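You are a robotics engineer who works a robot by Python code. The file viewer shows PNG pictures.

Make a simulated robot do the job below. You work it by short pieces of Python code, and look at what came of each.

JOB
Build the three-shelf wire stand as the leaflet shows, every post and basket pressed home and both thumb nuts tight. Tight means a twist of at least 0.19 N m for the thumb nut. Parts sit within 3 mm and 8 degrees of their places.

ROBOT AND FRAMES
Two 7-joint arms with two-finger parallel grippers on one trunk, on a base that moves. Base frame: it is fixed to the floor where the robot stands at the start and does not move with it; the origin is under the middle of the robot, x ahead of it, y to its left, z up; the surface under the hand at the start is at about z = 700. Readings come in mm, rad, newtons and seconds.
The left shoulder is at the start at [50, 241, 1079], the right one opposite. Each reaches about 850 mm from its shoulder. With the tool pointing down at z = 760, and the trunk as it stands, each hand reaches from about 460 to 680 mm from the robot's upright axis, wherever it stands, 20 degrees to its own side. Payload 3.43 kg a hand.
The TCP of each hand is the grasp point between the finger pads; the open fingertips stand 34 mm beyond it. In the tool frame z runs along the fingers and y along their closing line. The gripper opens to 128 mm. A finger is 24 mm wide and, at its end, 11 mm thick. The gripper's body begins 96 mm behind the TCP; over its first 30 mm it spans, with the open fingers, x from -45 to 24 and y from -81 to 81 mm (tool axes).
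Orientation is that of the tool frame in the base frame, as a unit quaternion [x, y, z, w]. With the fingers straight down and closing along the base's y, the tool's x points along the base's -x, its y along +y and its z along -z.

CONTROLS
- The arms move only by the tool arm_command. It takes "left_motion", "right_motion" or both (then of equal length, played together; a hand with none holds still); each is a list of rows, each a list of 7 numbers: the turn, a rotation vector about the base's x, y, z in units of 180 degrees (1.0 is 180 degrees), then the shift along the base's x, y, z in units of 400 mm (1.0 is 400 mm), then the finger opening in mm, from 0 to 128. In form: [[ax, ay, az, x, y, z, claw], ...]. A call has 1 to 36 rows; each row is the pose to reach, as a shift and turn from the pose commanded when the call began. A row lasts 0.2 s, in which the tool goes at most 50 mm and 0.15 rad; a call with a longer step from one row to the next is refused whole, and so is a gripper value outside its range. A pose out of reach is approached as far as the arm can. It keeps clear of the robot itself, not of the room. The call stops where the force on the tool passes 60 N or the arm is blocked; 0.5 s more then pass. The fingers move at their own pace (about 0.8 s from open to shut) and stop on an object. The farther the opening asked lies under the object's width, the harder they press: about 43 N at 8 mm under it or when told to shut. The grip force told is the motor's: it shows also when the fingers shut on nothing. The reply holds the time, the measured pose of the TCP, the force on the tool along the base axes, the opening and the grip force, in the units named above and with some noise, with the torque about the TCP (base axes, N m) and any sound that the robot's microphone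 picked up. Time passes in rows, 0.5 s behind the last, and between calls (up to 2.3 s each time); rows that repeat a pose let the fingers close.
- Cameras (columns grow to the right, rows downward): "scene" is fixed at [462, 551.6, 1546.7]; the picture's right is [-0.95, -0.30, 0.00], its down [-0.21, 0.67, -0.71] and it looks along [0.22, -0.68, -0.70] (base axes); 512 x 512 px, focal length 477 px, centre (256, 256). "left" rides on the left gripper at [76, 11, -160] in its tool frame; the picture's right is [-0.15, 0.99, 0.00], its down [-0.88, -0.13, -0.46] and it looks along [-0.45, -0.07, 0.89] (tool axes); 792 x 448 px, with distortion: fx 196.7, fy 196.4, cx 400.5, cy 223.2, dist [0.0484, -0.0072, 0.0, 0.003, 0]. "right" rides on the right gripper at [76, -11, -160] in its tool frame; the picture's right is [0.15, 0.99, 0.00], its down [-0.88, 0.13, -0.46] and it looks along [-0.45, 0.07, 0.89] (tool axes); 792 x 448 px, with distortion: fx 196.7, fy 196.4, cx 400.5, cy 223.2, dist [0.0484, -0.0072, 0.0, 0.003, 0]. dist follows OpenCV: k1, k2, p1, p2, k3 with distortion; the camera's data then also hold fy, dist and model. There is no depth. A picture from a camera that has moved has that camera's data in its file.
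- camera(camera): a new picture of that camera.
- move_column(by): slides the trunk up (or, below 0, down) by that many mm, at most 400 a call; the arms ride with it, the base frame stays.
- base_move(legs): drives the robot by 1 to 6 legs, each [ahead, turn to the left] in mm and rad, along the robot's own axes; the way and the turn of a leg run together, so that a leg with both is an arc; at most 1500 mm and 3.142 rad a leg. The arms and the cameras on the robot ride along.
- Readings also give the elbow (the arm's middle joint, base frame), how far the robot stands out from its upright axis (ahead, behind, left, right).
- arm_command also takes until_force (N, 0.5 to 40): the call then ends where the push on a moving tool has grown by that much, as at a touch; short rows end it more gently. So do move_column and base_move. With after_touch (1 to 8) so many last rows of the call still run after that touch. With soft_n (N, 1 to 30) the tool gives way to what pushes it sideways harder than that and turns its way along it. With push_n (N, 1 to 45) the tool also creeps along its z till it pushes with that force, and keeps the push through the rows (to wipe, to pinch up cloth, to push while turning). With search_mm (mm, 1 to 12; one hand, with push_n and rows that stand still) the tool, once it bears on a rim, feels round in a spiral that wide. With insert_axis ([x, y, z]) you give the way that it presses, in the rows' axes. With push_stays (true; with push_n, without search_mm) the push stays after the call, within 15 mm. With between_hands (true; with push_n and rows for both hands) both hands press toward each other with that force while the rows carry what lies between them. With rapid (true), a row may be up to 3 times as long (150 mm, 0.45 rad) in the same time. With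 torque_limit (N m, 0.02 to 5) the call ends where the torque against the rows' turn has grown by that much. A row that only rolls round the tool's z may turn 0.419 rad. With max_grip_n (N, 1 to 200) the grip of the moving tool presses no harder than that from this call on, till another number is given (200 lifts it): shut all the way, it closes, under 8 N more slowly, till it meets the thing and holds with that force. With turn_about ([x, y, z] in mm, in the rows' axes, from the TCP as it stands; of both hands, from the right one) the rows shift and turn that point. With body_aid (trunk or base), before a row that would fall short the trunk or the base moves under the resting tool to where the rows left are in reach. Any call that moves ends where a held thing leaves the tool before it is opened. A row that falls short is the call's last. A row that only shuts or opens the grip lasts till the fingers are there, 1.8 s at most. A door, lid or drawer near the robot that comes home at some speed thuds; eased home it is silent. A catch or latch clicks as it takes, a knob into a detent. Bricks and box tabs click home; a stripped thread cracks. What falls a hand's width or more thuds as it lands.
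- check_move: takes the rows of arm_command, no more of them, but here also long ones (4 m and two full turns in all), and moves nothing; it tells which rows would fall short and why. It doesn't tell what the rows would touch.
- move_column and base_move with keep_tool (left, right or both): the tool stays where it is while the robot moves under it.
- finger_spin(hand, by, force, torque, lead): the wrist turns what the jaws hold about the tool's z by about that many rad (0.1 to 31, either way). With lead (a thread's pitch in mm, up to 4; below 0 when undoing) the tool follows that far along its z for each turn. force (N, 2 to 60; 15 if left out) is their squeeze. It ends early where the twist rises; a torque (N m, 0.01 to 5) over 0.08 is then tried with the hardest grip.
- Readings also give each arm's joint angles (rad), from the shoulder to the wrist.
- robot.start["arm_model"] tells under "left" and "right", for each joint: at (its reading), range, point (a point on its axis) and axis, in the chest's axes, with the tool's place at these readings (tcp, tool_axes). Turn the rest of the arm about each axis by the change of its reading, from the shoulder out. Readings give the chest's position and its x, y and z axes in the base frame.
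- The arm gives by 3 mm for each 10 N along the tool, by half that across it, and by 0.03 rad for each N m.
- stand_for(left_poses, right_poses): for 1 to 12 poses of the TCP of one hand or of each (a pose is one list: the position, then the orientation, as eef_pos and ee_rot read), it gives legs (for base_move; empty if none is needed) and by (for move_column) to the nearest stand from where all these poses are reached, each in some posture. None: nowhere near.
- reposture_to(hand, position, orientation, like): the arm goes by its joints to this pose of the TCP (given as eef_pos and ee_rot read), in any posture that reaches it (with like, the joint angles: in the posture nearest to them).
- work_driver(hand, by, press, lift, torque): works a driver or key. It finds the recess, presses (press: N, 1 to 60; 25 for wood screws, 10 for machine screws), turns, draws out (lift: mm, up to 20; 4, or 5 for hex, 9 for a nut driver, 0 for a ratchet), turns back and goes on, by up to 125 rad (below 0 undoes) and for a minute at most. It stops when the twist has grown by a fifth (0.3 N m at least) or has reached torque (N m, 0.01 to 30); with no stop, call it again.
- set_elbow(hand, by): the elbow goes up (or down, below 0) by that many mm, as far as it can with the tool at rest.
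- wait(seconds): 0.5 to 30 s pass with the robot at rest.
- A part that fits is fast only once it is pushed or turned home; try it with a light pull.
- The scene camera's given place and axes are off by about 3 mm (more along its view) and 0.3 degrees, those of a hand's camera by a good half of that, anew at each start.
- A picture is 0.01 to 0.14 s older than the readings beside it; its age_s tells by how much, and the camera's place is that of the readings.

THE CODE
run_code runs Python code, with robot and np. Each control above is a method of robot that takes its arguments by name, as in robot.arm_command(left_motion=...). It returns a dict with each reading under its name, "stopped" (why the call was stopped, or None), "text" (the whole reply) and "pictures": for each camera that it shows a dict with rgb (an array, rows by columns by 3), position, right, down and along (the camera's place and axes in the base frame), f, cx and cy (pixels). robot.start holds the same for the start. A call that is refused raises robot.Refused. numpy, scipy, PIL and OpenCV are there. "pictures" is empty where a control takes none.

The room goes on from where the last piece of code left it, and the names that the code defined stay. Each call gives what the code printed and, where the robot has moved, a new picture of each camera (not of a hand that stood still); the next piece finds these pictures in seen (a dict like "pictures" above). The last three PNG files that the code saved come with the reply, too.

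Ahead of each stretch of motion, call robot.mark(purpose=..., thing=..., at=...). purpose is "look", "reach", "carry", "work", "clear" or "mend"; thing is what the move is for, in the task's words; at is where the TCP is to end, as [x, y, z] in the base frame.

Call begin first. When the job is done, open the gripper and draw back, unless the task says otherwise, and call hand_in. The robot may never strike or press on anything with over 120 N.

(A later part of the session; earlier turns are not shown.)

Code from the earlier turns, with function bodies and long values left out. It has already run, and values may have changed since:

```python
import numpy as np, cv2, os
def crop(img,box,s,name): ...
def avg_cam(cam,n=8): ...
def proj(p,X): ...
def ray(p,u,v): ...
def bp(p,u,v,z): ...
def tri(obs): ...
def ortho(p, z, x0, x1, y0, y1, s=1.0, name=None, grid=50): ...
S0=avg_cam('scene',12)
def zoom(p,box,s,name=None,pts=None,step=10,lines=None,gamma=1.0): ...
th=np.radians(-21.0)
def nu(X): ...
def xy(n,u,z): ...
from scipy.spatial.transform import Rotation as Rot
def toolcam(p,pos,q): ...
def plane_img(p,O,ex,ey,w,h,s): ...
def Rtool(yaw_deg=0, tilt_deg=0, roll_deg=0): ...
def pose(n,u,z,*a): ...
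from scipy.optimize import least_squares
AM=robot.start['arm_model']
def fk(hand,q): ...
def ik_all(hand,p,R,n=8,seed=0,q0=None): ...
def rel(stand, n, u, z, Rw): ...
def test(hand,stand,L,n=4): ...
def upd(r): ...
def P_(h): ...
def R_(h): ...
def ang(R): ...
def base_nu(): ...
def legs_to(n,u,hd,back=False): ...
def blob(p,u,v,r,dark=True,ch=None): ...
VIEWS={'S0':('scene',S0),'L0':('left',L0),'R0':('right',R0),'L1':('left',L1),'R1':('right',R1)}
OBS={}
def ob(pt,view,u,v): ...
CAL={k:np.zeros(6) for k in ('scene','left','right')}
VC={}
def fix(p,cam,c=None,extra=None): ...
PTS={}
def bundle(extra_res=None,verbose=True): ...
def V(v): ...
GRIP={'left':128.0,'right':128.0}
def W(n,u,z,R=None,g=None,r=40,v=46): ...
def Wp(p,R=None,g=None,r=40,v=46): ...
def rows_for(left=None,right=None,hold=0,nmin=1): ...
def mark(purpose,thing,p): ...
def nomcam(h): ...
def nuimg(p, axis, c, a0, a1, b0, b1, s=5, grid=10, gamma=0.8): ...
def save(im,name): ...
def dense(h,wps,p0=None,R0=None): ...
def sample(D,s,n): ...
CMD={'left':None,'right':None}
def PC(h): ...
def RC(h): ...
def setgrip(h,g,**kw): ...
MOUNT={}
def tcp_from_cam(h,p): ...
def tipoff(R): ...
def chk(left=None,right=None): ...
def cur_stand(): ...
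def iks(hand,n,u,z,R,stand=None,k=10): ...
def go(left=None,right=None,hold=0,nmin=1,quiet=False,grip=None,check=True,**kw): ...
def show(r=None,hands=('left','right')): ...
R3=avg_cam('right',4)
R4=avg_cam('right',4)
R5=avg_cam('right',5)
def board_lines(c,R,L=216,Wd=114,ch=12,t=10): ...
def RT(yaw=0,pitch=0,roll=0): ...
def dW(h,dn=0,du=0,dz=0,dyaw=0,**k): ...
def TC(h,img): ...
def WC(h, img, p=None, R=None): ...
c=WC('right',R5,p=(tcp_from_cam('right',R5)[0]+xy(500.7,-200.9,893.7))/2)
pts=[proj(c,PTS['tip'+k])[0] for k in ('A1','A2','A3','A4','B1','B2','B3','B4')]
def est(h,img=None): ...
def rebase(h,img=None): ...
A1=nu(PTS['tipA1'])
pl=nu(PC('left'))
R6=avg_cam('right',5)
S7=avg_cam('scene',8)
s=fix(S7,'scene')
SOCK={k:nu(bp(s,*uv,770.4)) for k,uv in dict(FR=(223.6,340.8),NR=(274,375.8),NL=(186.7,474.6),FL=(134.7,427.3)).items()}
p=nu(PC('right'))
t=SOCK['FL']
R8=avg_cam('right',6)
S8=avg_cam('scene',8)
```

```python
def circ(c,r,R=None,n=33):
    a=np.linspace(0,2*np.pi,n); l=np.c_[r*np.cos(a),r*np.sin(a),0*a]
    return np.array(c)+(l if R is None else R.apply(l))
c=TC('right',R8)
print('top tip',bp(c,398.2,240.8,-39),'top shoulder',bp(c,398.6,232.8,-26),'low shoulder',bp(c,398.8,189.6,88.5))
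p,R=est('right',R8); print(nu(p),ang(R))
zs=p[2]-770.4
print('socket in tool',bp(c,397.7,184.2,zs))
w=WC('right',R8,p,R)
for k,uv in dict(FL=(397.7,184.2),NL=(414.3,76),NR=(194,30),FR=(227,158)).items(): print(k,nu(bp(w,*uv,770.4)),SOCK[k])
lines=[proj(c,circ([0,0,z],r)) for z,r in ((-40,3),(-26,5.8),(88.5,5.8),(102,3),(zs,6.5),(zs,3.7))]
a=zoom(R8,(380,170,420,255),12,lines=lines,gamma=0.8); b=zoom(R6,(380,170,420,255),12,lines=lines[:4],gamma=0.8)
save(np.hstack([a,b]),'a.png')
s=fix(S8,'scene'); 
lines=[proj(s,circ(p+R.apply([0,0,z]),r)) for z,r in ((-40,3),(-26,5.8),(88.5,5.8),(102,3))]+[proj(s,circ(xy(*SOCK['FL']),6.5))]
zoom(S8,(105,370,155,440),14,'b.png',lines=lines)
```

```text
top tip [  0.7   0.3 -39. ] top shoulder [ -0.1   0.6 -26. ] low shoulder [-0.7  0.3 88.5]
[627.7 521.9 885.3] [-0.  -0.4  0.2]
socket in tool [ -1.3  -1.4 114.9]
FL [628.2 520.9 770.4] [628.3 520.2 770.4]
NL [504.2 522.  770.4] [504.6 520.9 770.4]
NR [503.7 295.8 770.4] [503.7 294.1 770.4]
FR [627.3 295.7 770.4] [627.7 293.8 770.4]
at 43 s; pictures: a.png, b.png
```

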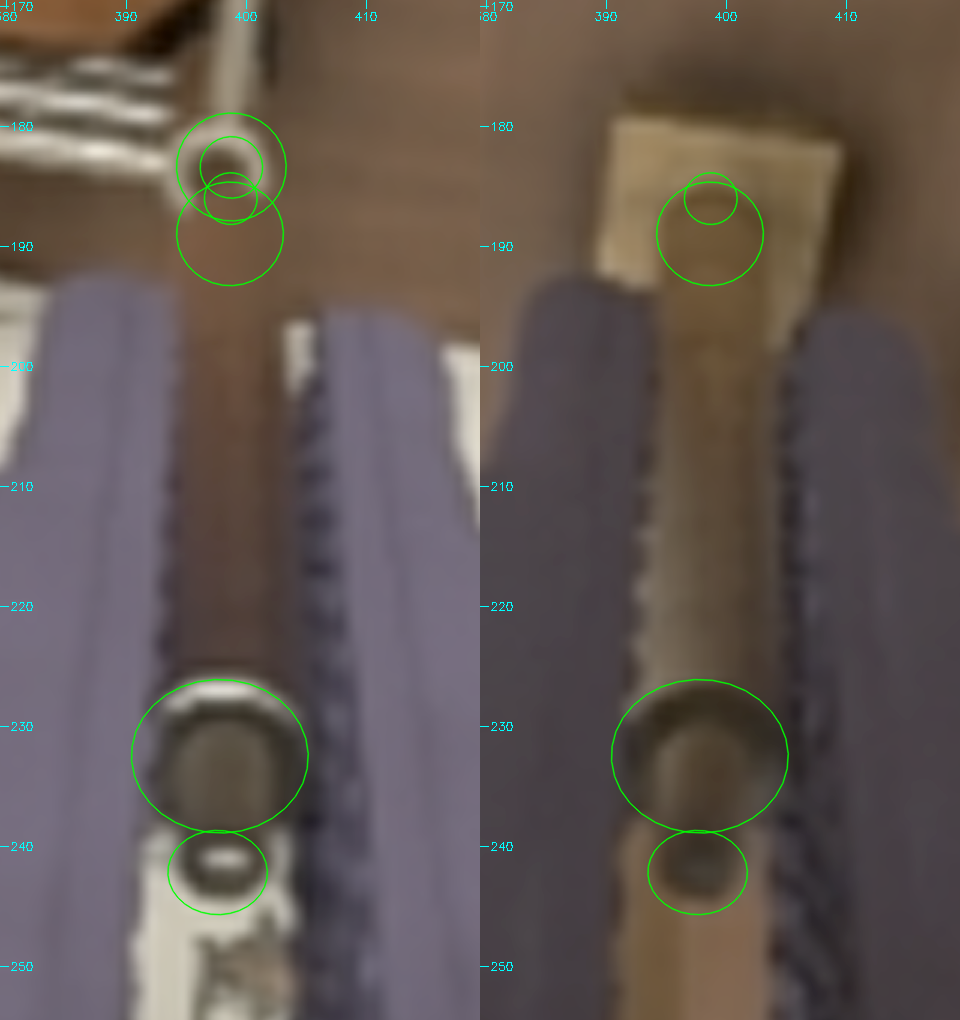

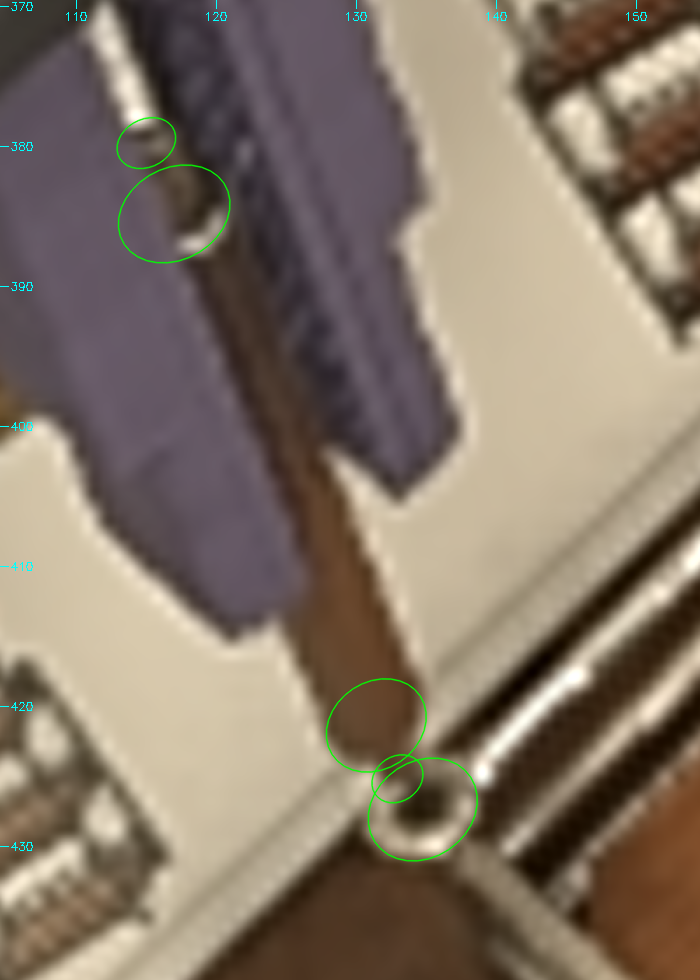

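```python
CMD['right']=(p,RC('right'))
mark('work','post',xy(SOCK['FL'][0],SOCK['FL'][1],859))
r=go(right=[dW('right',0.7,-1.6,-7,v=5,r=2),dW('right',0.7,-1.6,-30,v=3)],until_force=8)
R9=avg_cam('right',4); print(nu(est('right',R9)[0]))
zoom(R9,(380,170,420,255),10,'a.png',gamma=0.8)
```

```text
STOPPED: stopped in row 11 (right hand): the force on the tool changed by as much as was asked; the commanded pose now lies on the row's line, as far along as the tool got
  > heard: snap
  > stopped in row 11 (right hand): the force on the tool changed by as much as was asked; the commanded pose now lies on the row's line, as far along as the tool got
right nu [629.5 519.9 859.2] ang [ 0.02 -0.23 -0.04] F [ 0.  -0.1  0.8] T [-0.01 -0.    0.  ] w 10.8 gf 43.3 
    q [ 1.55 -0.01 -1.47  0.96 -1.64  1.64 -1.69] elbow [ 576.  224. 1077.] t 45.8 chest z 1080.5
[629.  520.  859.3]
at 46 s; pictures: scene, right, a.png
```

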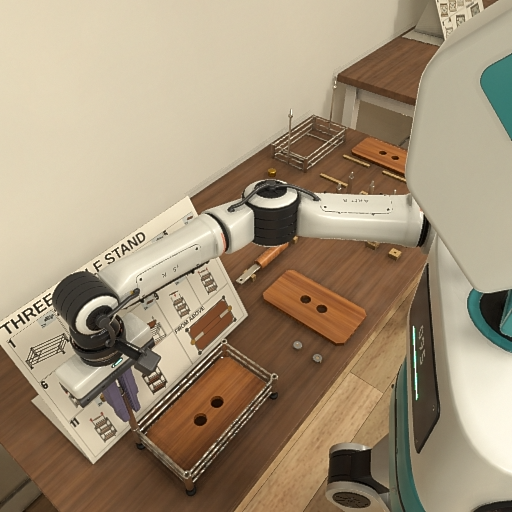

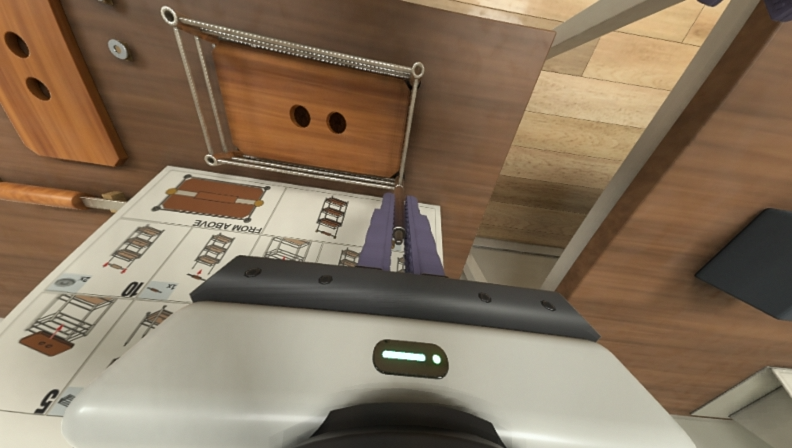

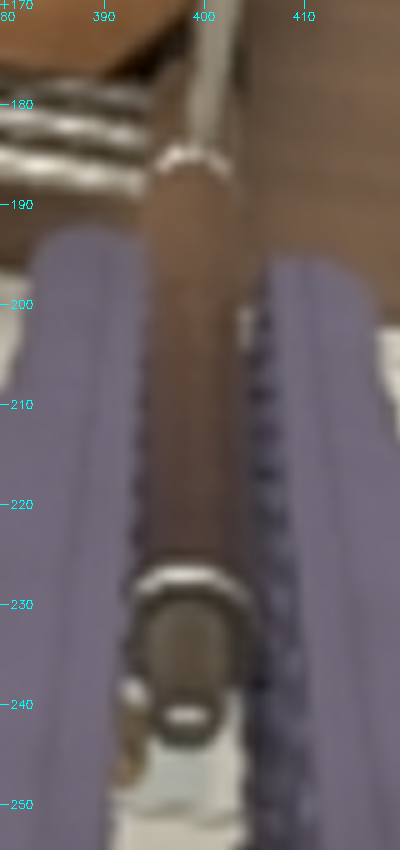

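```python
r=go(right=[dW('right',0,0,-8,v=3)],until_force=18)
print(nu(est('right')[0]))
```

```text
right nu [629.4 519.8 859.2] ang [ 0.02 -0.13  0.09] F [-0.   0.6 14.7] T [-0.17  0.06  0.03] w 10.8 gf 43.0 
    q [ 1.55 -0.01 -1.47  0.96 -1.64  1.64 -1.7 ] elbow [ 576.  227. 1074.] t 47.1 chest z 1080.1
[628.9 519.9 859.3]
at 47 s; pictures: scene
```

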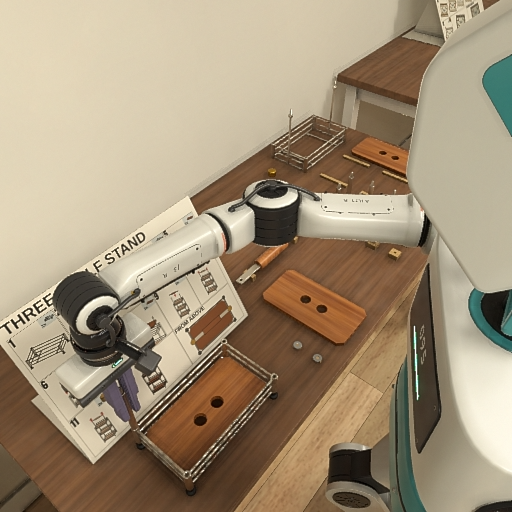

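```python
from scipy.ndimage import map_coordinates
def samp(c,X,g):
    uv=proj(c,X); return map_coordinates(g,[uv[:,1],uv[:,0]],order=1,mode='nearest')
def ring_fit(c,ctr,R=None,rng=4,mask=None,rs=(2.0,5.1,8.0)):
    g=cv2.GaussianBlur(c['rgb'].astype(np.float32)@np.array([0.1,0.4,0.5],np.float32),(0,0),0.4)
    best=None; Rm=Rot.identity() if R is None else R
    for step,rg in ((0.5,rng),(0.1,0.5)):
        c0=np.array(ctr,float) if best is None else best[1]
        for dx in np.arange(-rg,rg+1e-6,step):
            for dy in np.arange(-rg,rg+1e-6,step):
                cc=c0+Rm.apply([dx,dy,0]); v=[samp(c,circ(cc,r,Rm,37)[:-1],g) for r in rs]
                m=np.ones(36,bool) if mask is None else mask
                sc=np.mean(np.sqrt(v[1][m]))-0.5*np.median(np.sqrt(v[0][m]))-0.5*np.median(np.sqrt(v[2][m]))
                if best is None or sc>best[0]: best=(sc,cc)
    return best[1]
def cmd_rows(h,rows,**kw):
    base=(PC(h),RC(h)); r=upd(robot.arm_command(**{h+'_motion':rows},**kw)); v=rows; GRIP[h]=v[-1][6]
    if r['stopped'] or 'out of reach' in r['text']: CMD[h]=None
    else: CMD[h]=(base[0]+400*np.array(v[-1][3:6]),Rot.from_rotvec(np.pi*np.array(v[-1][:3]))*base[1])
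    return r
def release(h,g,up=0.0,**kw):
    rows=([[0,0,0,0,0,up/400,GRIP[h]]] if up else [])+[[0,0,0,0,0,up/400,float(g)]]
    r=cmd_rows(h,rows,**kw); show(r,[h]); Rc=RC(h); rebase(h); return r
def fetch_post(name,zclear,yaw=-90):
    p=nu(PC('right')); t=nu(PTS['tip'+name])
    mark('reach','post',xy(t[0],t[1],803))
    return go(right=[W(p[0],p[1],zclear+28,r=28,v=40),W(max(590,t[0]-20),60,zclear+15,Rtool(yaw*0.6),r=150),W(t[0],t[1],915,Rtool(yaw),r=30),W(t[0],t[1],860,r=5,v=25),W(t[0],t[1],803,v=22)],grip={'right':0})
def carry_post(t,yaw=0,yaw0=-90,zt=None):
    p=nu(PC('right')); zh=t[2]+102+11; zt=zh+22 if zt is None else zt
    mark('carry','post',xy(t[0],t[1],zh))
    return go(right=[W(p[0],p[1],p[2]+22,r=3,v=14),W(p[0],p[1],p[2]+80,r=50,v=35),W(590,60,max(900,zt-10),Rtool(yaw0*0.6+yaw*0.4),r=150),W(t[0],t[1]-8,zt,Rtool(yaw),r=25),W(t[0],t[1],zh,v=15)])
def look_socket(t,name='a.png',grab=None):
    img=avg_cam('right',5); c=TC('right',img); p,R=est('right',img)
    ct=R.inv().apply(xy(*t)-p); a=np.linspace(0,2*np.pi,37)[:-1]
    f=ring_fit(c,ct,mask=np.cos(a)>-0.35)
    lines=[proj(c,circ([0,0,z],r)) for z,r in ((-26,5.8),(88.5,5.8))]+[proj(c,circ(f,6.5))]
    ims=[zoom(img,(382,170,418,250),10,gamma=0.8),zoom(img,(382,170,418,250),10,lines=lines,gamma=0.8)]
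    if grab is not None: ims.append(zoom(grab,(382,170,418,250),10,lines=lines[:2],gamma=0.8))
    save(np.hstack(ims),name)
    with np.printoptions(precision=2): print('tcp',nu(p),ang(R),'socket in tool: predicted',ct,'seen',f,'world',nu(p+R.apply(f)))
    CMD['right']=(p,RC('right'))
    return f,R,img
r=release('right',28,up=7)
r=fetch_post('A2',938); G=avg_cam('right',4)
r=carry_post(SOCK['NL'])
f,Rn,img=look_socket(SOCK['NL'],grab=G)
```

```text
right nu [629.  519.5 859.4] ang [ 0.02 -0.13  0.09] F [ 0.4  0.4 -0.9] T [-0.02  0.02  0.  ] w 27.6 gf 0.1 
    q [ 1.55 -0.   -1.47  0.97 -1.64  1.64 -1.69] elbow [ 575.  222. 1076.] t 48.0 chest z 1080.3
right nu [ 561.5 -200.5  801.9] ang [-90.03  -0.09   0.06] F [-0.2 -0.4  0. ] T [ 0.01 -0.03  0.  ] w 10.8 gf 42.9 
    q [ 1.49  2.25 -1.68  1.99 -1.59  1.39 -1.35] elbow [ 269. -243. 1092.] t 54.1 chest z 1080.2
right nu [505.1 520.7 883.9] ang [ 0.02 -0.04  0.23] F [-0.2 -0.5 -0.9] T [-0.01  0.01  0.03] w 10.8 gf 42.8 
    q [ 1.58 -0.02 -1.47  1.37 -1.58  1.67 -1.28] elbow [ 572.  228. 1090.] t 58.9 chest z 1082.9
tcp [504.36 520.72 883.73] [ 0.02 -0.01  0.26] socket in tool: predicted [ -0.22  -0.29 113.33] seen [  0.08   0.11 113.33] world [504.27 521.34 770.4 ]
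at 59 s; pictures: scene, right, a.png
```

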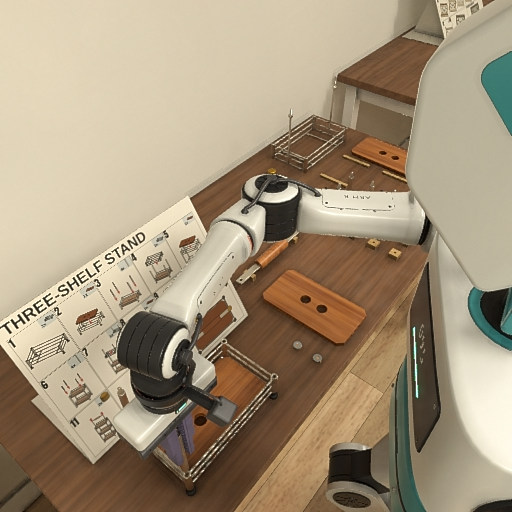

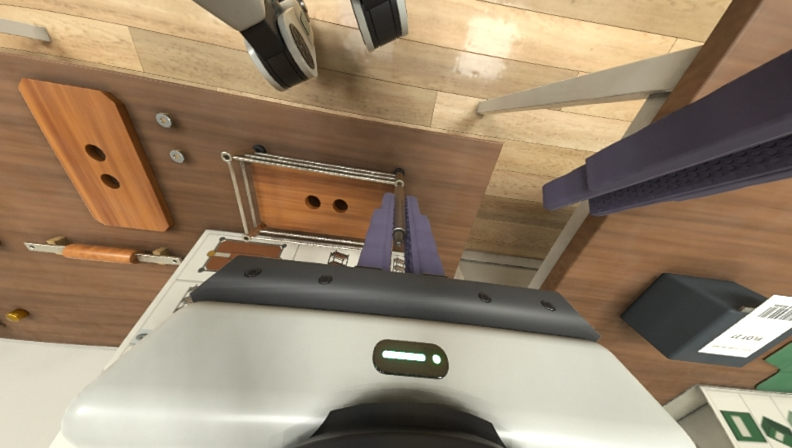

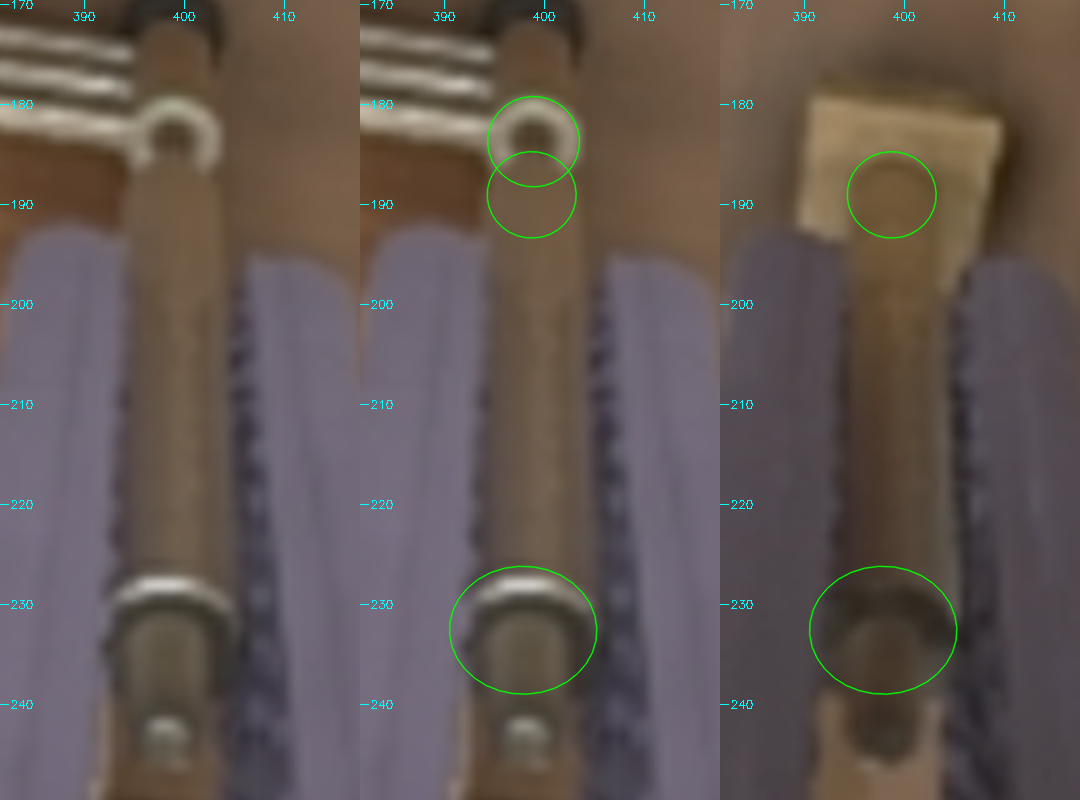

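```python
def insert_post(t,f,Rn,off=(-0.5,0.2)):
    d=nu(Rn.apply([f[0]-off[0],f[1]-off[1],0])); dz=t[2]+88.3-PC('right')[2]
    mark('work','post',xy(t[0],t[1],t[2]+88.5))
    r=go(right=[dW('right',d[0],d[1],-7,v=5,r=2),dW('right',d[0],d[1],dz+3,v=5,r=1),dW('right',d[0],d[1],dz-9,v=3)],until_force=12)
    z=est('right')[0][2]; ok=('snap' in r['text']) and abs(z-t[2]-88.3)<2.2
    print('depth',round(z-t[2],1),'ok',ok); return ok
ok=insert_post(SOCK['NL'],f,Rn)
if ok:
    r=release('right',28)
    r=fetch_post('A3',938); G=avg_cam('right',4)
    r=carry_post(SOCK['FR'])
    f,Rn,img=look_socket(SOCK['FR'],grab=G)
```

```text
STOPPED: stopped in row 10 (right hand): the force on the tool changed by as much as was asked; the commanded pose now lies on the row's line, as far along as the tool got
  > heard: snap
  > stopped in row 10 (right hand): the force on the tool changed by as much as was asked; the commanded pose now lies on the row's line, as far along as the tool got
right nu [505.4 521.1 857.7] ang [-0.2  -0.02  0.11] F [-1.6 -0.4 -0.1] T [-0.01 -0.04 -0.05] w 10.8 gf 43.3 
    q [ 1.54 -0.02 -1.5   1.36 -1.61  1.63 -1.28] elbow [ 574.  228. 1077.] t 61.4 chest z 1082.8
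depth 87.6 ok True
right nu [505.3 520.9 857.3] ang [-0.32 -0.13  0.09] F [ 0.3  0.6 -0.3] T [-0.01  0.02  0.02] w 27.7 gf 0.0 
    q [ 1.54 -0.02 -1.5   1.36 -1.61  1.63 -1.28] elbow [ 574.  228. 1077.] t 62.6 chest z 1082.9
right nu [ 619.6 -201.2  803.7] ang [-89.78  -0.06   0.32] F [1.8 0.4 0.1] T [ 0.01 -0.11 -0.01] w 10.7 gf 42.8 
    q [ 1.41  2.06 -1.62  1.81 -1.54  1.36 -1.35] elbow [ 327. -248. 1097.] t 68.7 chest z 1078.6
right nu [627.3 293.7 883.5] ang [0.02 0.11 0.02] F [ 0.1  0.1 -0.2] T [ 0.   -0.01 -0.01] w 10.7 gf 42.9 
    q [ 1.5   0.76 -1.36  1.87 -1.57  1.74 -1.55] elbow [ 615.   -3. 1070.] t 72.7 chest z 1082.6
tcp [627.2  293.49 883.71] [ 0.08 -0.02  0.01] socket in tool: predicted [ -0.49   0.25 113.31] seen [ -0.19   1.25 113.31] world [627.36 294.76 770.4 ]
at 73 s; pictures: scene, right, a.png
```

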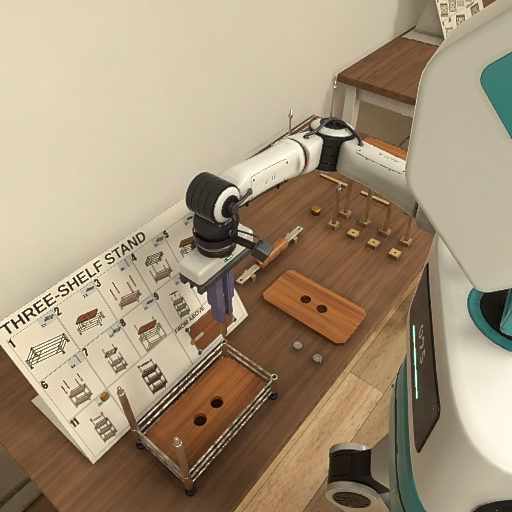

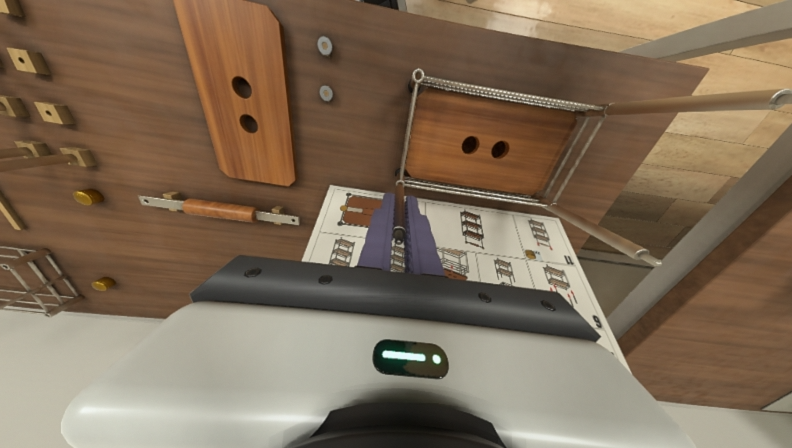

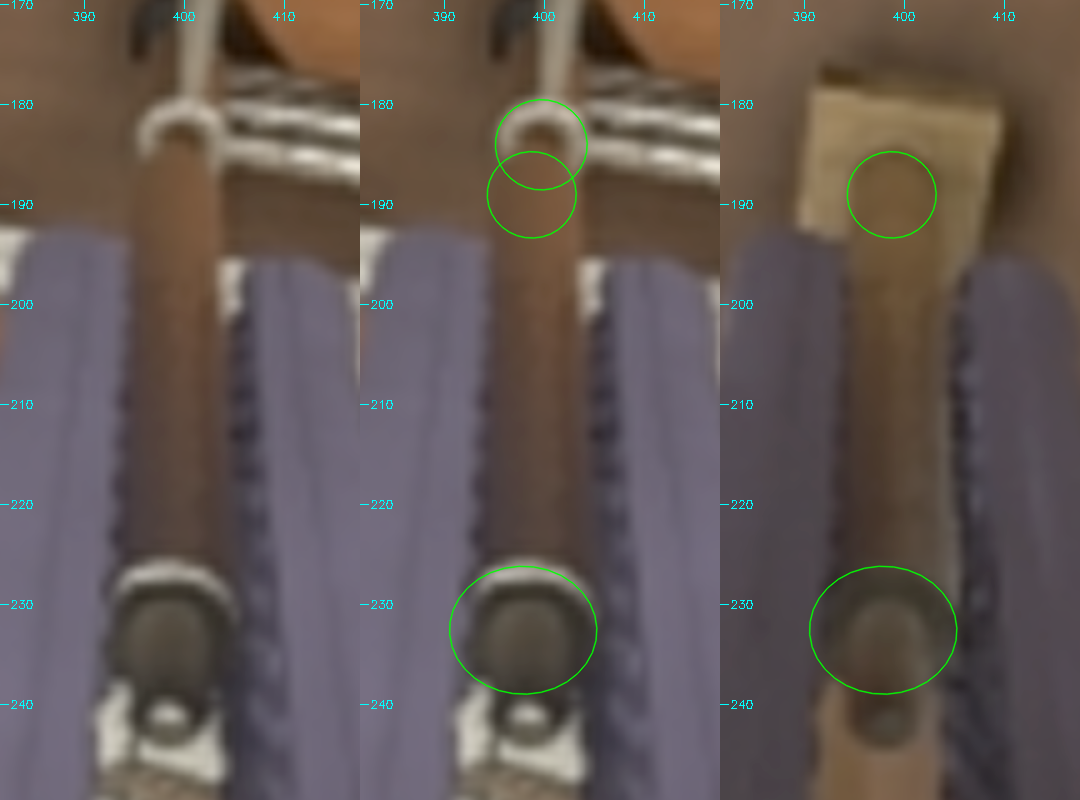

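```python
R10=img
ok=insert_post(SOCK['FR'],f,Rn,off=(-0.2,0.3))
if ok:
    r=release('right',28)
    r=fetch_post('A4',938); G=avg_cam('right',4)
    r=carry_post(SOCK['NR'])
    f,Rn,img=look_socket(SOCK['NR'],grab=G)
```

```text
STOPPED: stopped in row 10 (right hand): the force on the tool changed by as much as was asked; the commanded pose now lies on the row's line, as far along as the tool got
  > heard: snap
  > stopped in row 10 (right hand): the force on the tool changed by as much as was asked; the commanded pose now lies on the row's line, as far along as the tool got
right nu [628.4 294.5 858.9] ang [0.02 0.23 0.04] F [-0.1 -0.4  1.2] T [ 0.02 -0.11  0.05] w 10.7 gf 42.6 
    q [ 1.46  0.76 -1.39  1.87 -1.62  1.7  -1.55] elbow [ 613.   -4. 1058.] t 75.1 chest z 1082.4
depth 88.5 ok True
right nu [627.3 295.3 859.6] ang [0.02 0.23 0.04] F [0.2 0.7 0.4] T [-0.01 -0.01  0.  ] w 27.8 gf 0.1 
    q [ 1.46  0.76 -1.39  1.88 -1.62  1.7  -1.55] elbow [ 613.   -4. 1058.] t 75.9 chest z 1082.5
right nu [ 679.5 -200.6  805.4] ang [-89.36   0.01   0.41] F [ 1.6  0.4 -0.2] T [ 0.03 -0.02  0.01] w 10.9 gf 43.1 
    q [ 1.58  1.88 -1.7   1.59 -1.58  1.45 -1.38] elbow [ 383. -236. 1076.] t 81.2 chest z 1079.1
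right nu [502.7 293.5 884.1] ang [ 0.27 -0.07 -0.25] F [-1.1 -0.7  0.3] T [0.02 0.02 0.03] w 10.9 gf 42.7 
    q [ 1.65  0.69 -1.5   2.23 -1.45  1.63 -1.13] elbow [ 617.   14. 1102.] t 85.1 chest z 1079.6
tcp [502.25 293.83 884.47] [ 0.22 -0.06 -0.07] socket in tool: predicted [ -1.59   0.44 114.06] seen [  0.71   2.44 114.06] world [501.42 296.12 770.4 ]
at 85 s; pictures: scene, right, a.png
```

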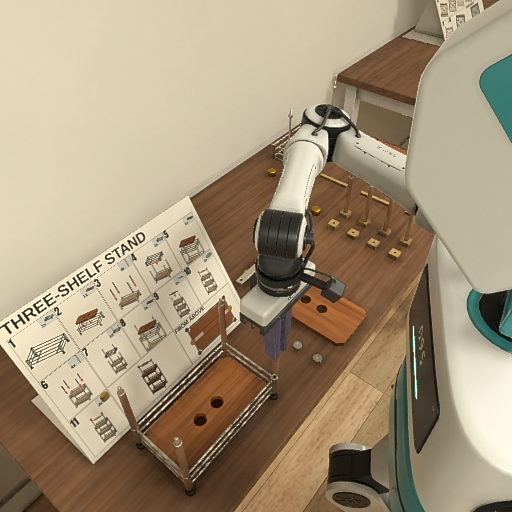

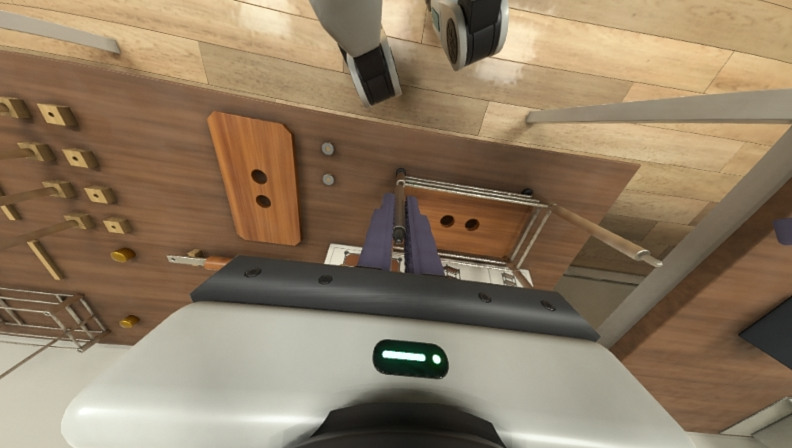

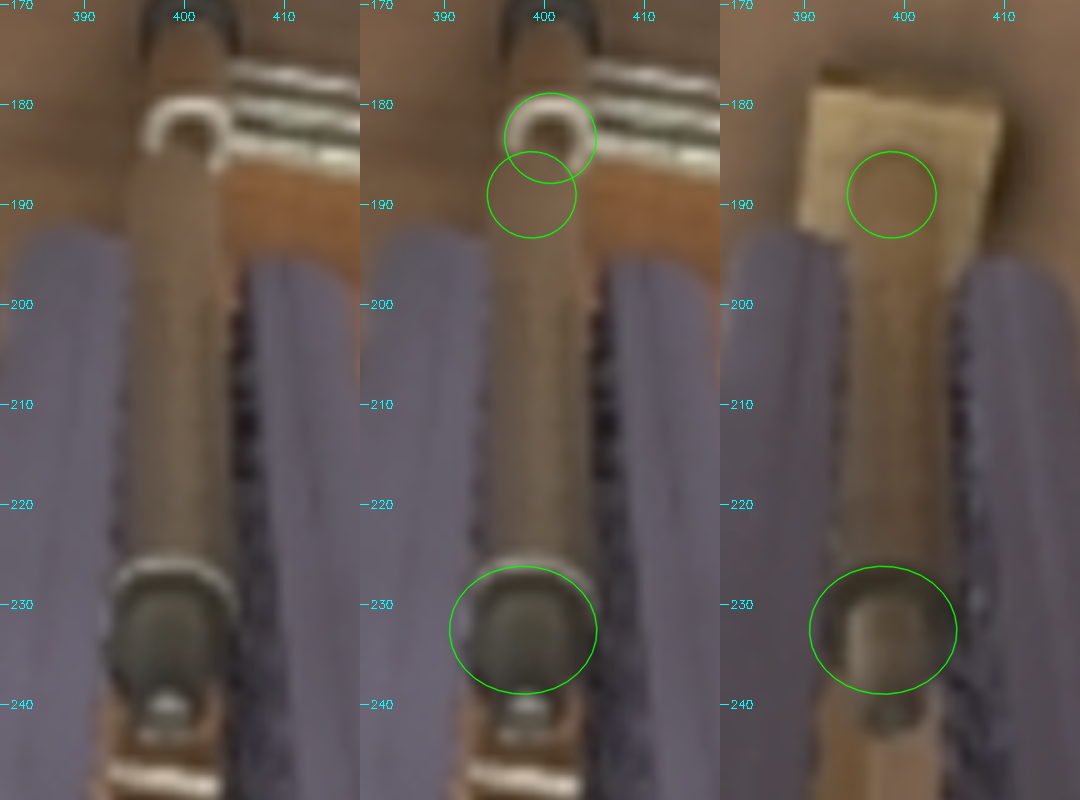

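```python
R11=img
ok=insert_post(SOCK['NR'],f,Rn,off=(0.0,0.4))
S9=avg_cam('scene',8)
zoom(S9,(100,280,300,505),5.5,'a.png')
```

```text
STOPPED: stopped in row 9 (right hand): the force on the tool changed by as much as was asked; the commanded pose now lies on the row's line, as far along as the tool got
  > heard: snap
  > stopped in row 9 (right hand): the force on the tool changed by as much as was asked; the commanded pose now lies on the row's line, as far along as the tool got
right nu [504.2 295.6 861.3] ang [ 0.15 -0.11 -0.02] F [-0.1 -0.6  1.2] T [0.03 0.02 0.04] w 10.9 gf 43.2 
    q [ 1.64  0.69 -1.56  2.23 -1.5   1.58 -1.12] elbow [ 618.   17. 1090.] t 87.5 chest z 1074.0
depth 90.3 ok True
at 87 s; pictures: scene, right, a.png
```

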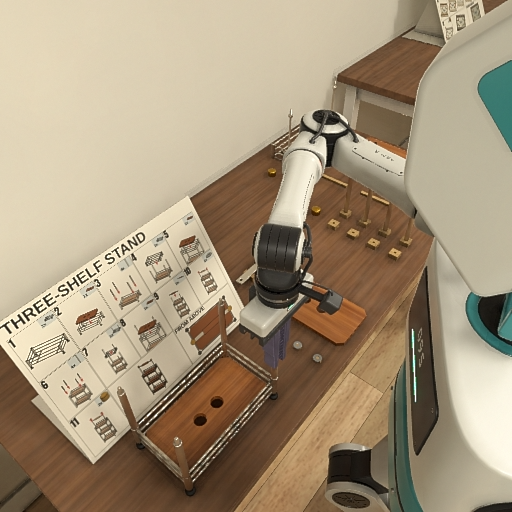

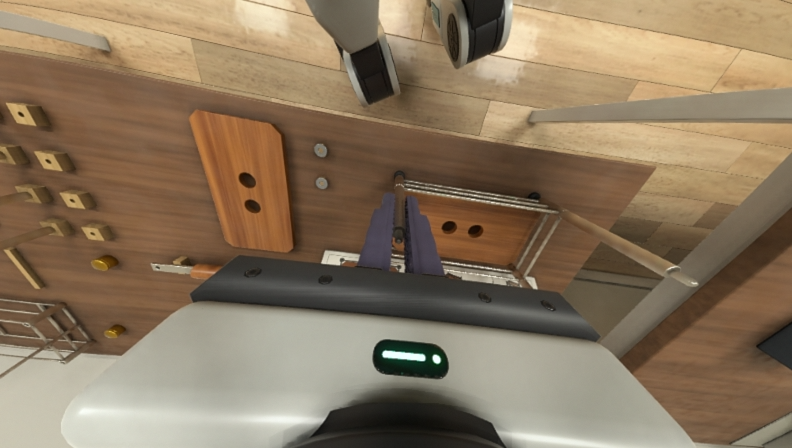

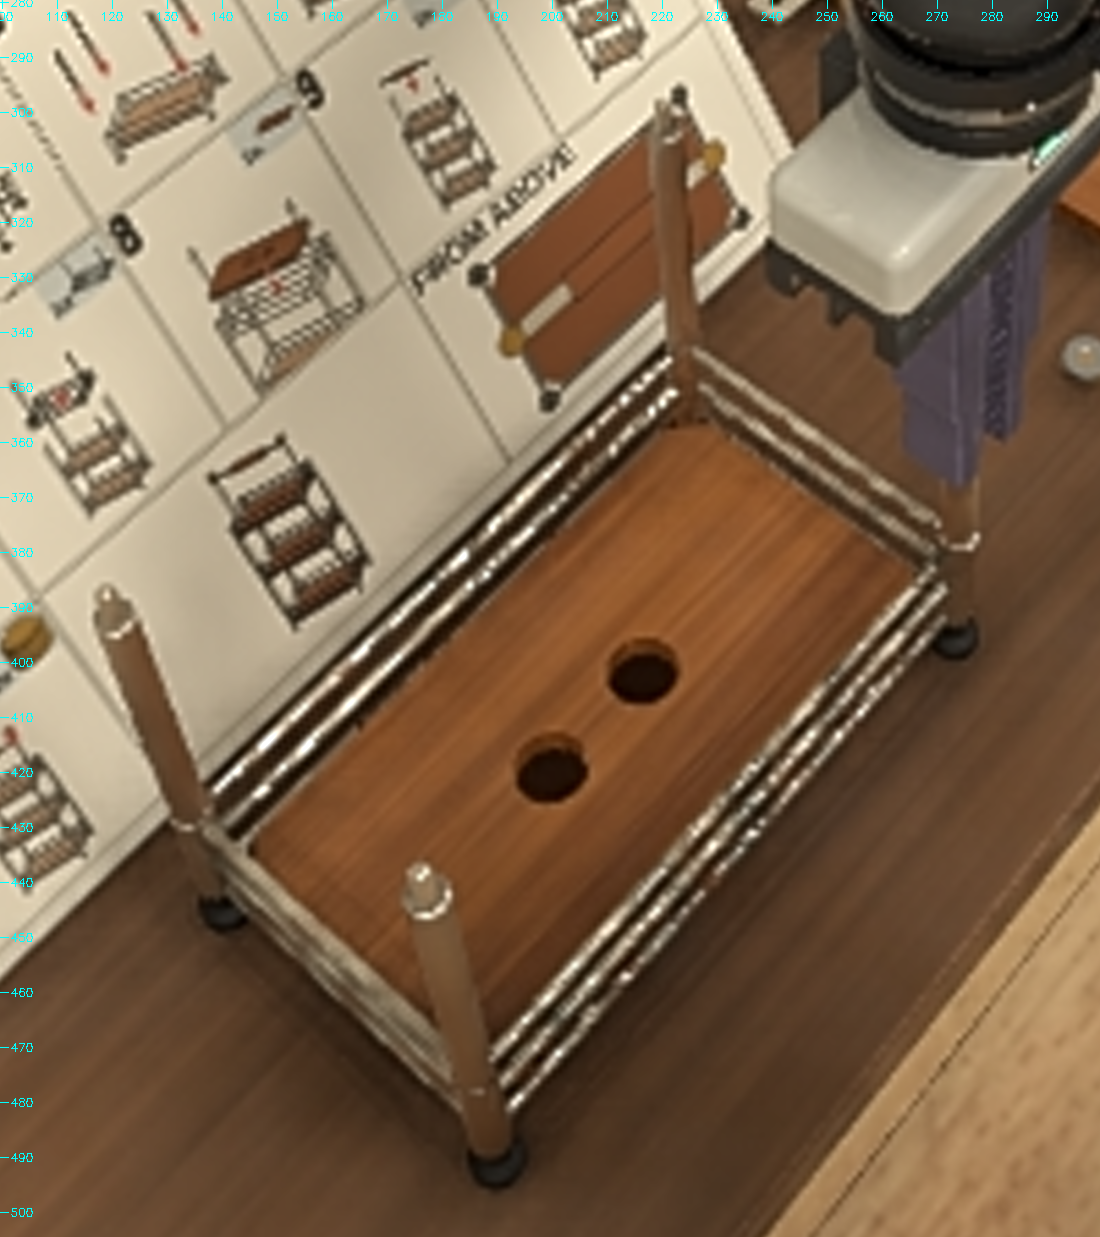

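```python
w=WC('right',R3,p=tcp_from_cam('right',R3)[0])
print('tube foot',nu(bp(w,720,3,701)),'wire',nu(bp(w,742,5.3,705)),nu(bp(w,791,17.3,705)))
print('leaflet plate corner',nu(bp(w,654.7,70,702)),nu(bp(w,697,0,702)))
def standfor(L,R=None):
    r=robot.stand_for(**({'right_poses':R} if R else {}),**({'left_poses':L} if L else {}))
    legs=r.get('legs')
    if legs is None: print(r['text']); return
    b=base_nu(); n,u,h=b[0],b[1],np.radians(b[2])
    for d,a in legs: n+=d*np.cos(h+a/2);u+=d*np.sin(h+a/2);h+=a
    print(round(n),round(u),round(np.degrees(h)),'by',r.get('by'))
for n,u in ((952,237),(1000,237),(1050,237),(1080,237),(1110,237),(1150,237),(1200,237)):
    print(n,u,end=': '); standfor(None,[pose(n,u,735)])
zoom(R3,(0,0,380,200),3.6,'a.png',step=20)
zoom(R4,(0,60,380,400),3,'b.png',step=20)
```

```text
tube foot [885.6 239.8 701. ] wire [906.6 239.5 705. ] [969.8 239.2 705. ]
leaflet plate corner [858.3 176.5 702. ] [858.1 238.2 702. ]
952 237: 219 285 57 by -200.0
1000 237: 253 218 88 by -200.0
1050 237: 253 218 88 by -200.0
1080 237: legs: None
by: None
1110 237: legs: None
by: None
1150 237: legs: None
by: None
1200 237: legs: None
by: None
at 87 s; pictures: scene, a.png, b.png
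```

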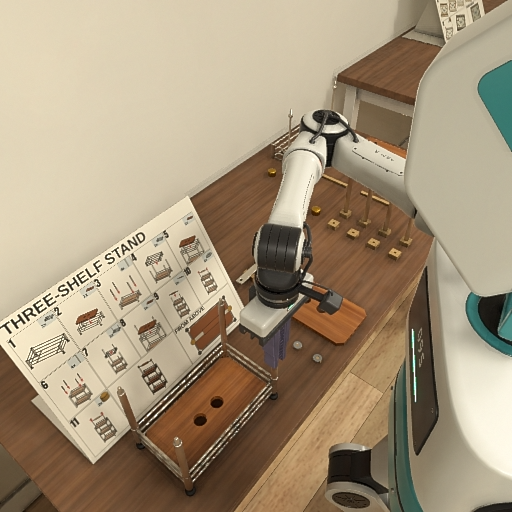

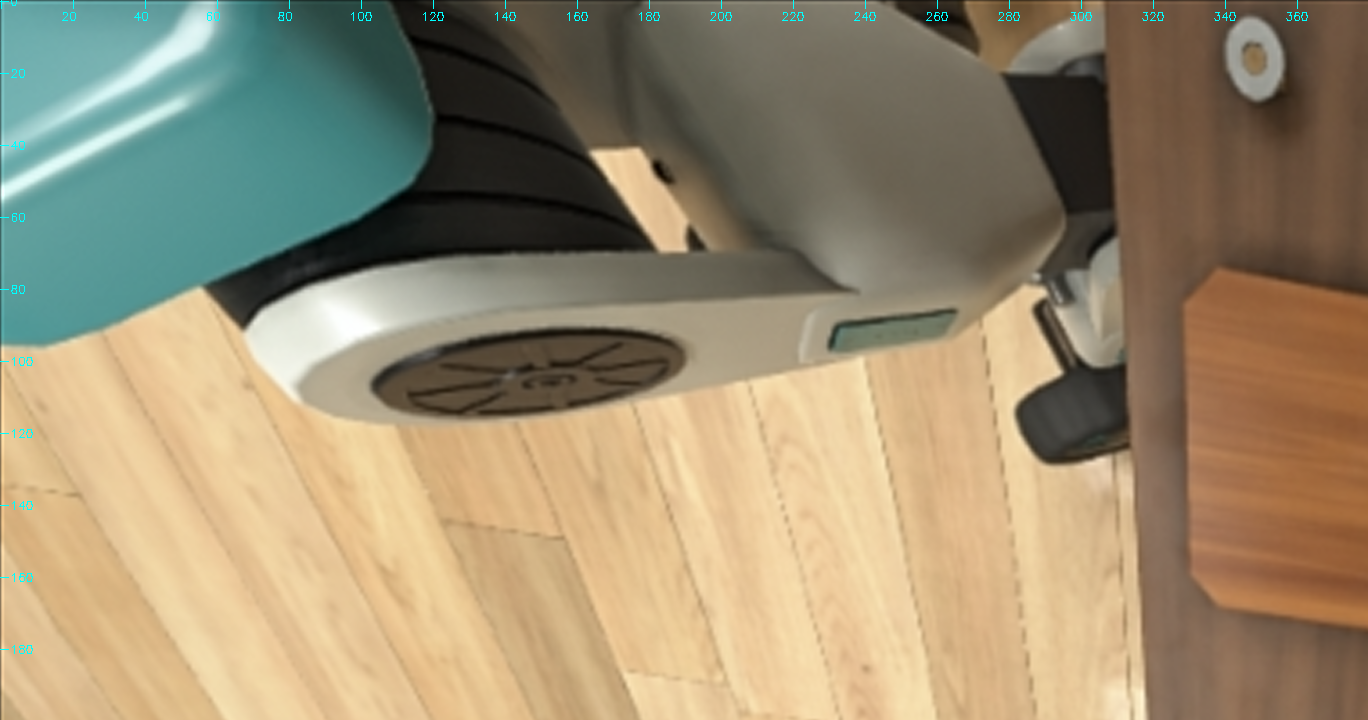

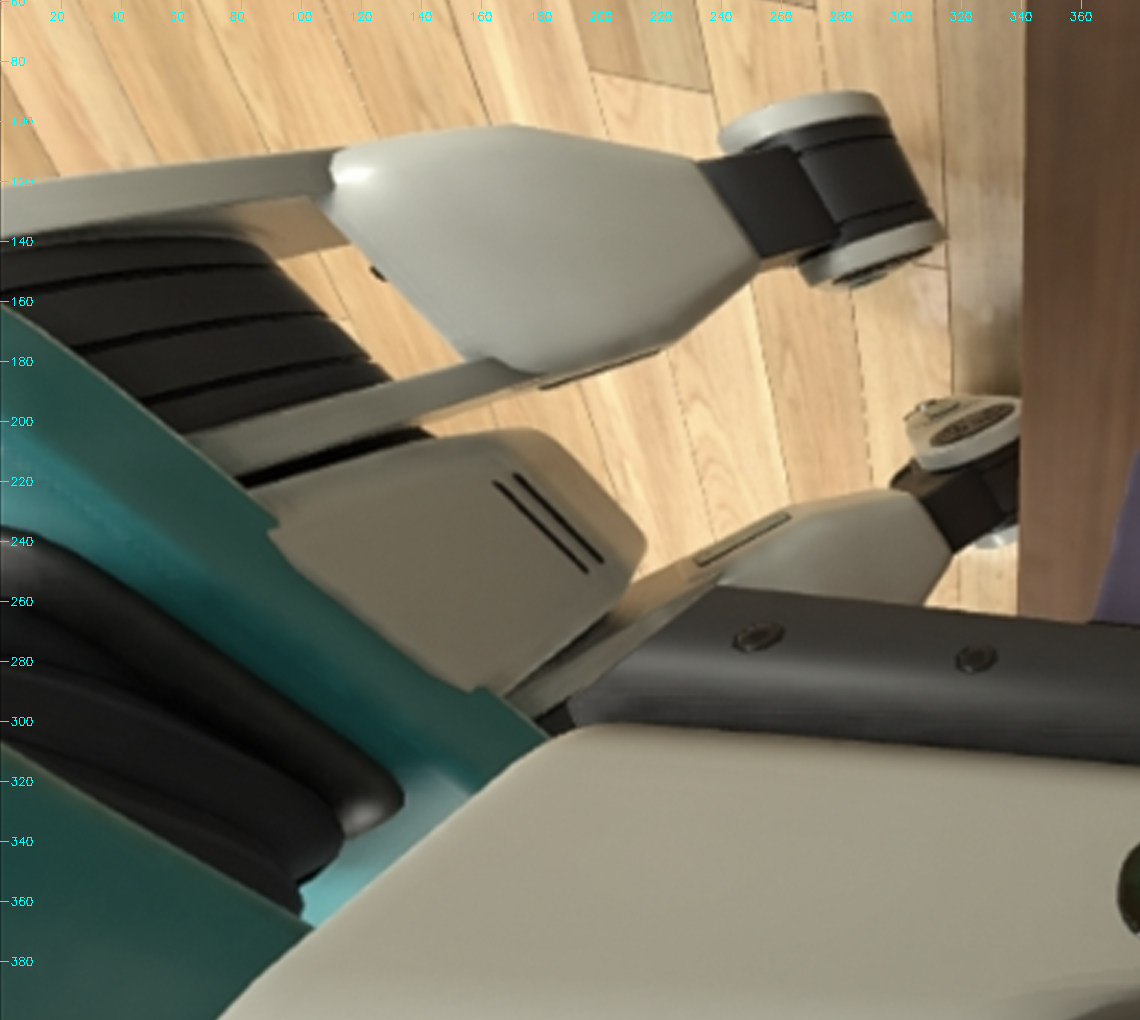

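```python
def robotcam(w,stand,mirror=False):
    h=th+np.radians(stand[2]); Rb=Rot.from_euler('z',h).inv(); c=dict(w); M=np.array([1,-1,1]) if mirror else np.ones(3)
    c['position']=Rb.apply(w['position']-xy(stand[0],stand[1],0))*M
    for k in ('right','down','along'): c[k]=Rb.apply(w[k])*M
    return c
stand=cur_stand(); print(stand)
c3=robotcam(WC('right',R3,p=tcp_from_cam('right',R3)[0]),stand,True); c4=robotcam(WC('right',R4,p=tcp_from_cam('right',R4)[0]),stand)
print(tri([(c3,238,80.5),(c4,110,110)]),tri([(c3,279,20),(c4,254,146)]),tri([(c3,295,59),(c4,232,113)]))
for y in (170,180,190,200):
    d=ray(c3,152,105); print(y,c3['position']+d*(y-c3['position'][1])/d[1])
def seg_dist(a,b,c,d):
    s=np.linspace(0,1,60)[:,None]; A=a+(b-a)*s; B=c+(d-c)*s
    return np.linalg.norm(A[:,None]-B[None],axis=2).min()
LE=[(xy(819,168,961),xy(819,593,961)),(xy(819,168,961),xy(667,175,700))]
def armpts(hand,q,stand):
    p,R,pts=fk(hand,q); Rb=Rot.from_euler('z',th+np.radians(stand[2])); o=xy(stand[0],stand[1],stand[3])
    return Rb.apply(pts)+o,Rb.apply(p)+o
for stand in [(205,-20,70,1078),(205,30,70,1078),(205,80,70,1078),(205,-20,85,1078),(205,-70,85,1078)]:
    print(stand)
    for q in iks('right',948,240,738,Rtool(0),stand=stand,k=5)[:3]:
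        pts,_=armpts('right',q,stand); print('     clear',[round(seg_dist(pts[3],pts[5],*e)) for e in LE])
```

```text
(np.float64(153.32067891522348), np.float64(253.26711080788786), np.float64(27.5401320338424), np.float64(1074.0))
(array([ 28.1, 187. , 595.3]), [array([-1.7, -0.6]), array([ 1.2, -1.2])]) (array([108.9,  99.9, 487.6]), [array([-0.3, -0.1]), array([ 0.1, -0.2])]) (array([106.6, 160.1, 488. ]), [array([1. , 0.3]), array([-0.6,  0.7])])
170 [-140.7  170.   592.2]
180 [-115.5  180.   618.2]
190 [-90.3 190.  644.2]
200 [-65.2 200.  670.2]
(205, -20, 70, 1078)
  0.57 [ 1.52  0.98 -2.    0.67 -1.21  1.26 -2.29] elbow [ 745.   35. 1059.]
  0.51 [ 1.1   0.96 -0.95  0.67 -1.91  1.5  -2.28] elbow [ 739.   26. 1002.]
  0.29 [ 1.01  0.49  0.67  0.67 -0.34 -1.71  0.42] elbow [677. 112. 950.]
     clear [67, 67]
     clear [49, 49]
     clear [4, 10]
(205, 30, 70, 1078)
  0.49 [ 0.88  1.12 -0.77  0.91 -1.89  1.52 -2.24] elbow [747.  17. 995.]
  0.45 [ 1.63  1.16 -2.11  0.91 -1.23  1.2  -2.24] elbow [ 757.   31. 1075.]
  0.44 [ 0.82  1.08 -0.62  0.91  1.16 -1.57  0.88] elbow [744.  20. 984.]
  0.21 [ 0.7   0.78  0.14  0.91  0.48 -1.8   0.67] elbow [709.  64. 924.]
     clear [53, 53]
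     clear [76, 76]
     clear [49, 49]
(205, 80, 70, 1078)
  0.53 [ 0.67  1.27 -0.66  1.06 -1.79  1.48 -2.23] elbow [ 750.   16. 1006.]
  0.49 [ 1.65  1.33 -2.08  1.06 -1.33  1.21 -2.23] elbow [ 759.   29. 1076.]
  0.47 [ 0.56  1.22 -0.46  1.06  1.25 -1.54  0.89] elbow [745.  18. 990.]
  0.13 [ 0.53  0.78  0.37  1.06  0.42 -1.88  0.59] elbow [701.  85. 901.]
     clear [56, 56]
     clear [76, 76]
     clear [51, 51]
(205, -20, 85, 1078)
  0.68 [ 0.5   1.46 -0.73  0.96 -1.52  1.33 -2.21] elbow [ 758.   17. 1044.]
  0.18 [ 0.37  0.92  0.55  0.96  0.47 -1.82  0.65] elbow [708.  68. 916.]
     clear [68, 68]
     clear [23, 21]
(205, -70, 85, 1078)
  0.55 [ 0.78  1.26 -0.74  0.76 -1.77  1.46 -2.24] elbow [ 747.   20. 1012.]
     clear [56, 56]
at 87 s; pictures: none, as the robot has not moved
```

```python
def ik_pref(hand,p,R,q0,stand,pref):
    m=AM[hand]; rg=np.array(m['range'])
    def f(q):
        pp,RR,pts=fk(hand,q); mg=np.minimum(q-rg[:,0],rg[:,1]-q)
        return np.r_[(pp-p),200*Rot.from_matrix(RR@R.T).as_rotvec(),3*np.maximum(0,0.2-mg),pref(q,pts)]
    o=least_squares(f,np.clip(q0,rg[:,0]+.01,rg[:,1]-.01),bounds=(rg[:,0],rg[:,1])); return o.x,np.linalg.norm(o.fun[:6])
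for stand in [(200,298,60,1208),(200,298,60,1160),(205,300,66,1208),(210,303,60,1228)]:
  for q3 in (-1.6,-2.0,-2.4):
    p,R=rel(stand,948,240,738,Rtool(0)); q,e=ik_pref('right',p,R,np.array([1.5,1.2,q3,0.8,-1.2,1.2,-2.2]),stand,lambda q,pts:[0.5*(q[2]-q3)])
    pts,_=armpts('right',q,stand)
    with np.printoptions(precision=2): print(stand,q,'%.1f'%e,'elbow',nu(pts[3]).round(),'clear',round(seg_dist(pts[3],pts[5],*LE[0])))
def box_lines(p,R,lo,hi):
    import itertools
    V_=np.array(list(itertools.product(*zip(lo,hi))),float); E=[(i,j) for i in range(8) for j in range(i) if bin(i^j).count('1')==1]
    return [p+R.apply(np.linspace(V_[i],V_[j],5)) for i,j in E]
p,R=est('right'); s=fix(S9,'scene')
L=box_lines(p,R,(62,-35,-185),(100,12,-150))+box_lines(p,R,(-45,-81,-126),(24,81,-96))
zoom(S9,(225,215,365,375),7,'a.png',lines=[proj(s,l) for l in L])
w=WC('right',R8,p=tcp_from_cam('right',R8)[0]); w2=fix(S0,'scene')
zoom(R8,(0,140,300,400),3,'b.png',step=20,lines=[proj(w,np.linspace(*e,30)) for e in LE])
```

```text
(200, 298, 60, 1208) [ 0.88  1.33 -1.6   0.91 -1.23  0.93 -2.62] 0.0 elbow [ 726.  135. 1148.] clear 90
(200, 298, 60, 1208) [ 1.15  1.31 -2.    0.91 -1.06  0.87 -2.66] 0.0 elbow [ 732.  147. 1161.] clear 94
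(200, 298, 60, 1208) [ 1.37  1.27 -2.37  0.91 -0.87  0.8  -2.72] 0.0 elbow [ 737.  162. 1173.] clear 98
(200, 298, 60, 1160) [ 1.    1.44 -1.6   1.06 -1.32  1.02 -2.55] 0.0 elbow [ 723.  112. 1127.] clear 83
(200, 298, 60, 1160) [ 1.32  1.43 -2.    1.06 -1.23  0.97 -2.57] 0.0 elbow [ 726.  118. 1137.] clear 87
(200, 298, 60, 1160) [ 1.6   1.4  -2.37  1.06 -1.12  0.92 -2.59] 0.0 elbow [ 730.  127. 1148.] clear 91
(205, 300, 66, 1208) [ 0.73  1.48 -1.6   1.   -1.07  0.82 -2.67] 0.0 elbow [ 739.  152. 1171.] clear 98
(205, 300, 66, 1208) [ 1.06  1.47 -2.    1.   -0.99  0.79 -2.69] 0.0 elbow [ 742.  158. 1177.] clear 100
(205, 300, 66, 1208) [ 1.36  1.45 -2.37  1.   -0.89  0.76 -2.72] 0.0 elbow [ 745.  167. 1183.] clear 102
(210, 303, 60, 1228) [ 0.82  1.32 -1.6   0.92 -1.2   0.87 -2.62] 0.0 elbow [ 735.  140. 1161.] clear 95
(210, 303, 60, 1228) [ 1.09  1.3  -2.    0.92 -1.03  0.81 -2.67] 0.0 elbow [ 741.  153. 1174.] clear 99
(210, 303, 60, 1228) [ 1.31  1.25 -2.37  0.92 -0.82  0.74 -2.73] 0.0 elbow [ 746.  169. 1185.] clear 102
at 87 s; pictures: a.png, b.png
```

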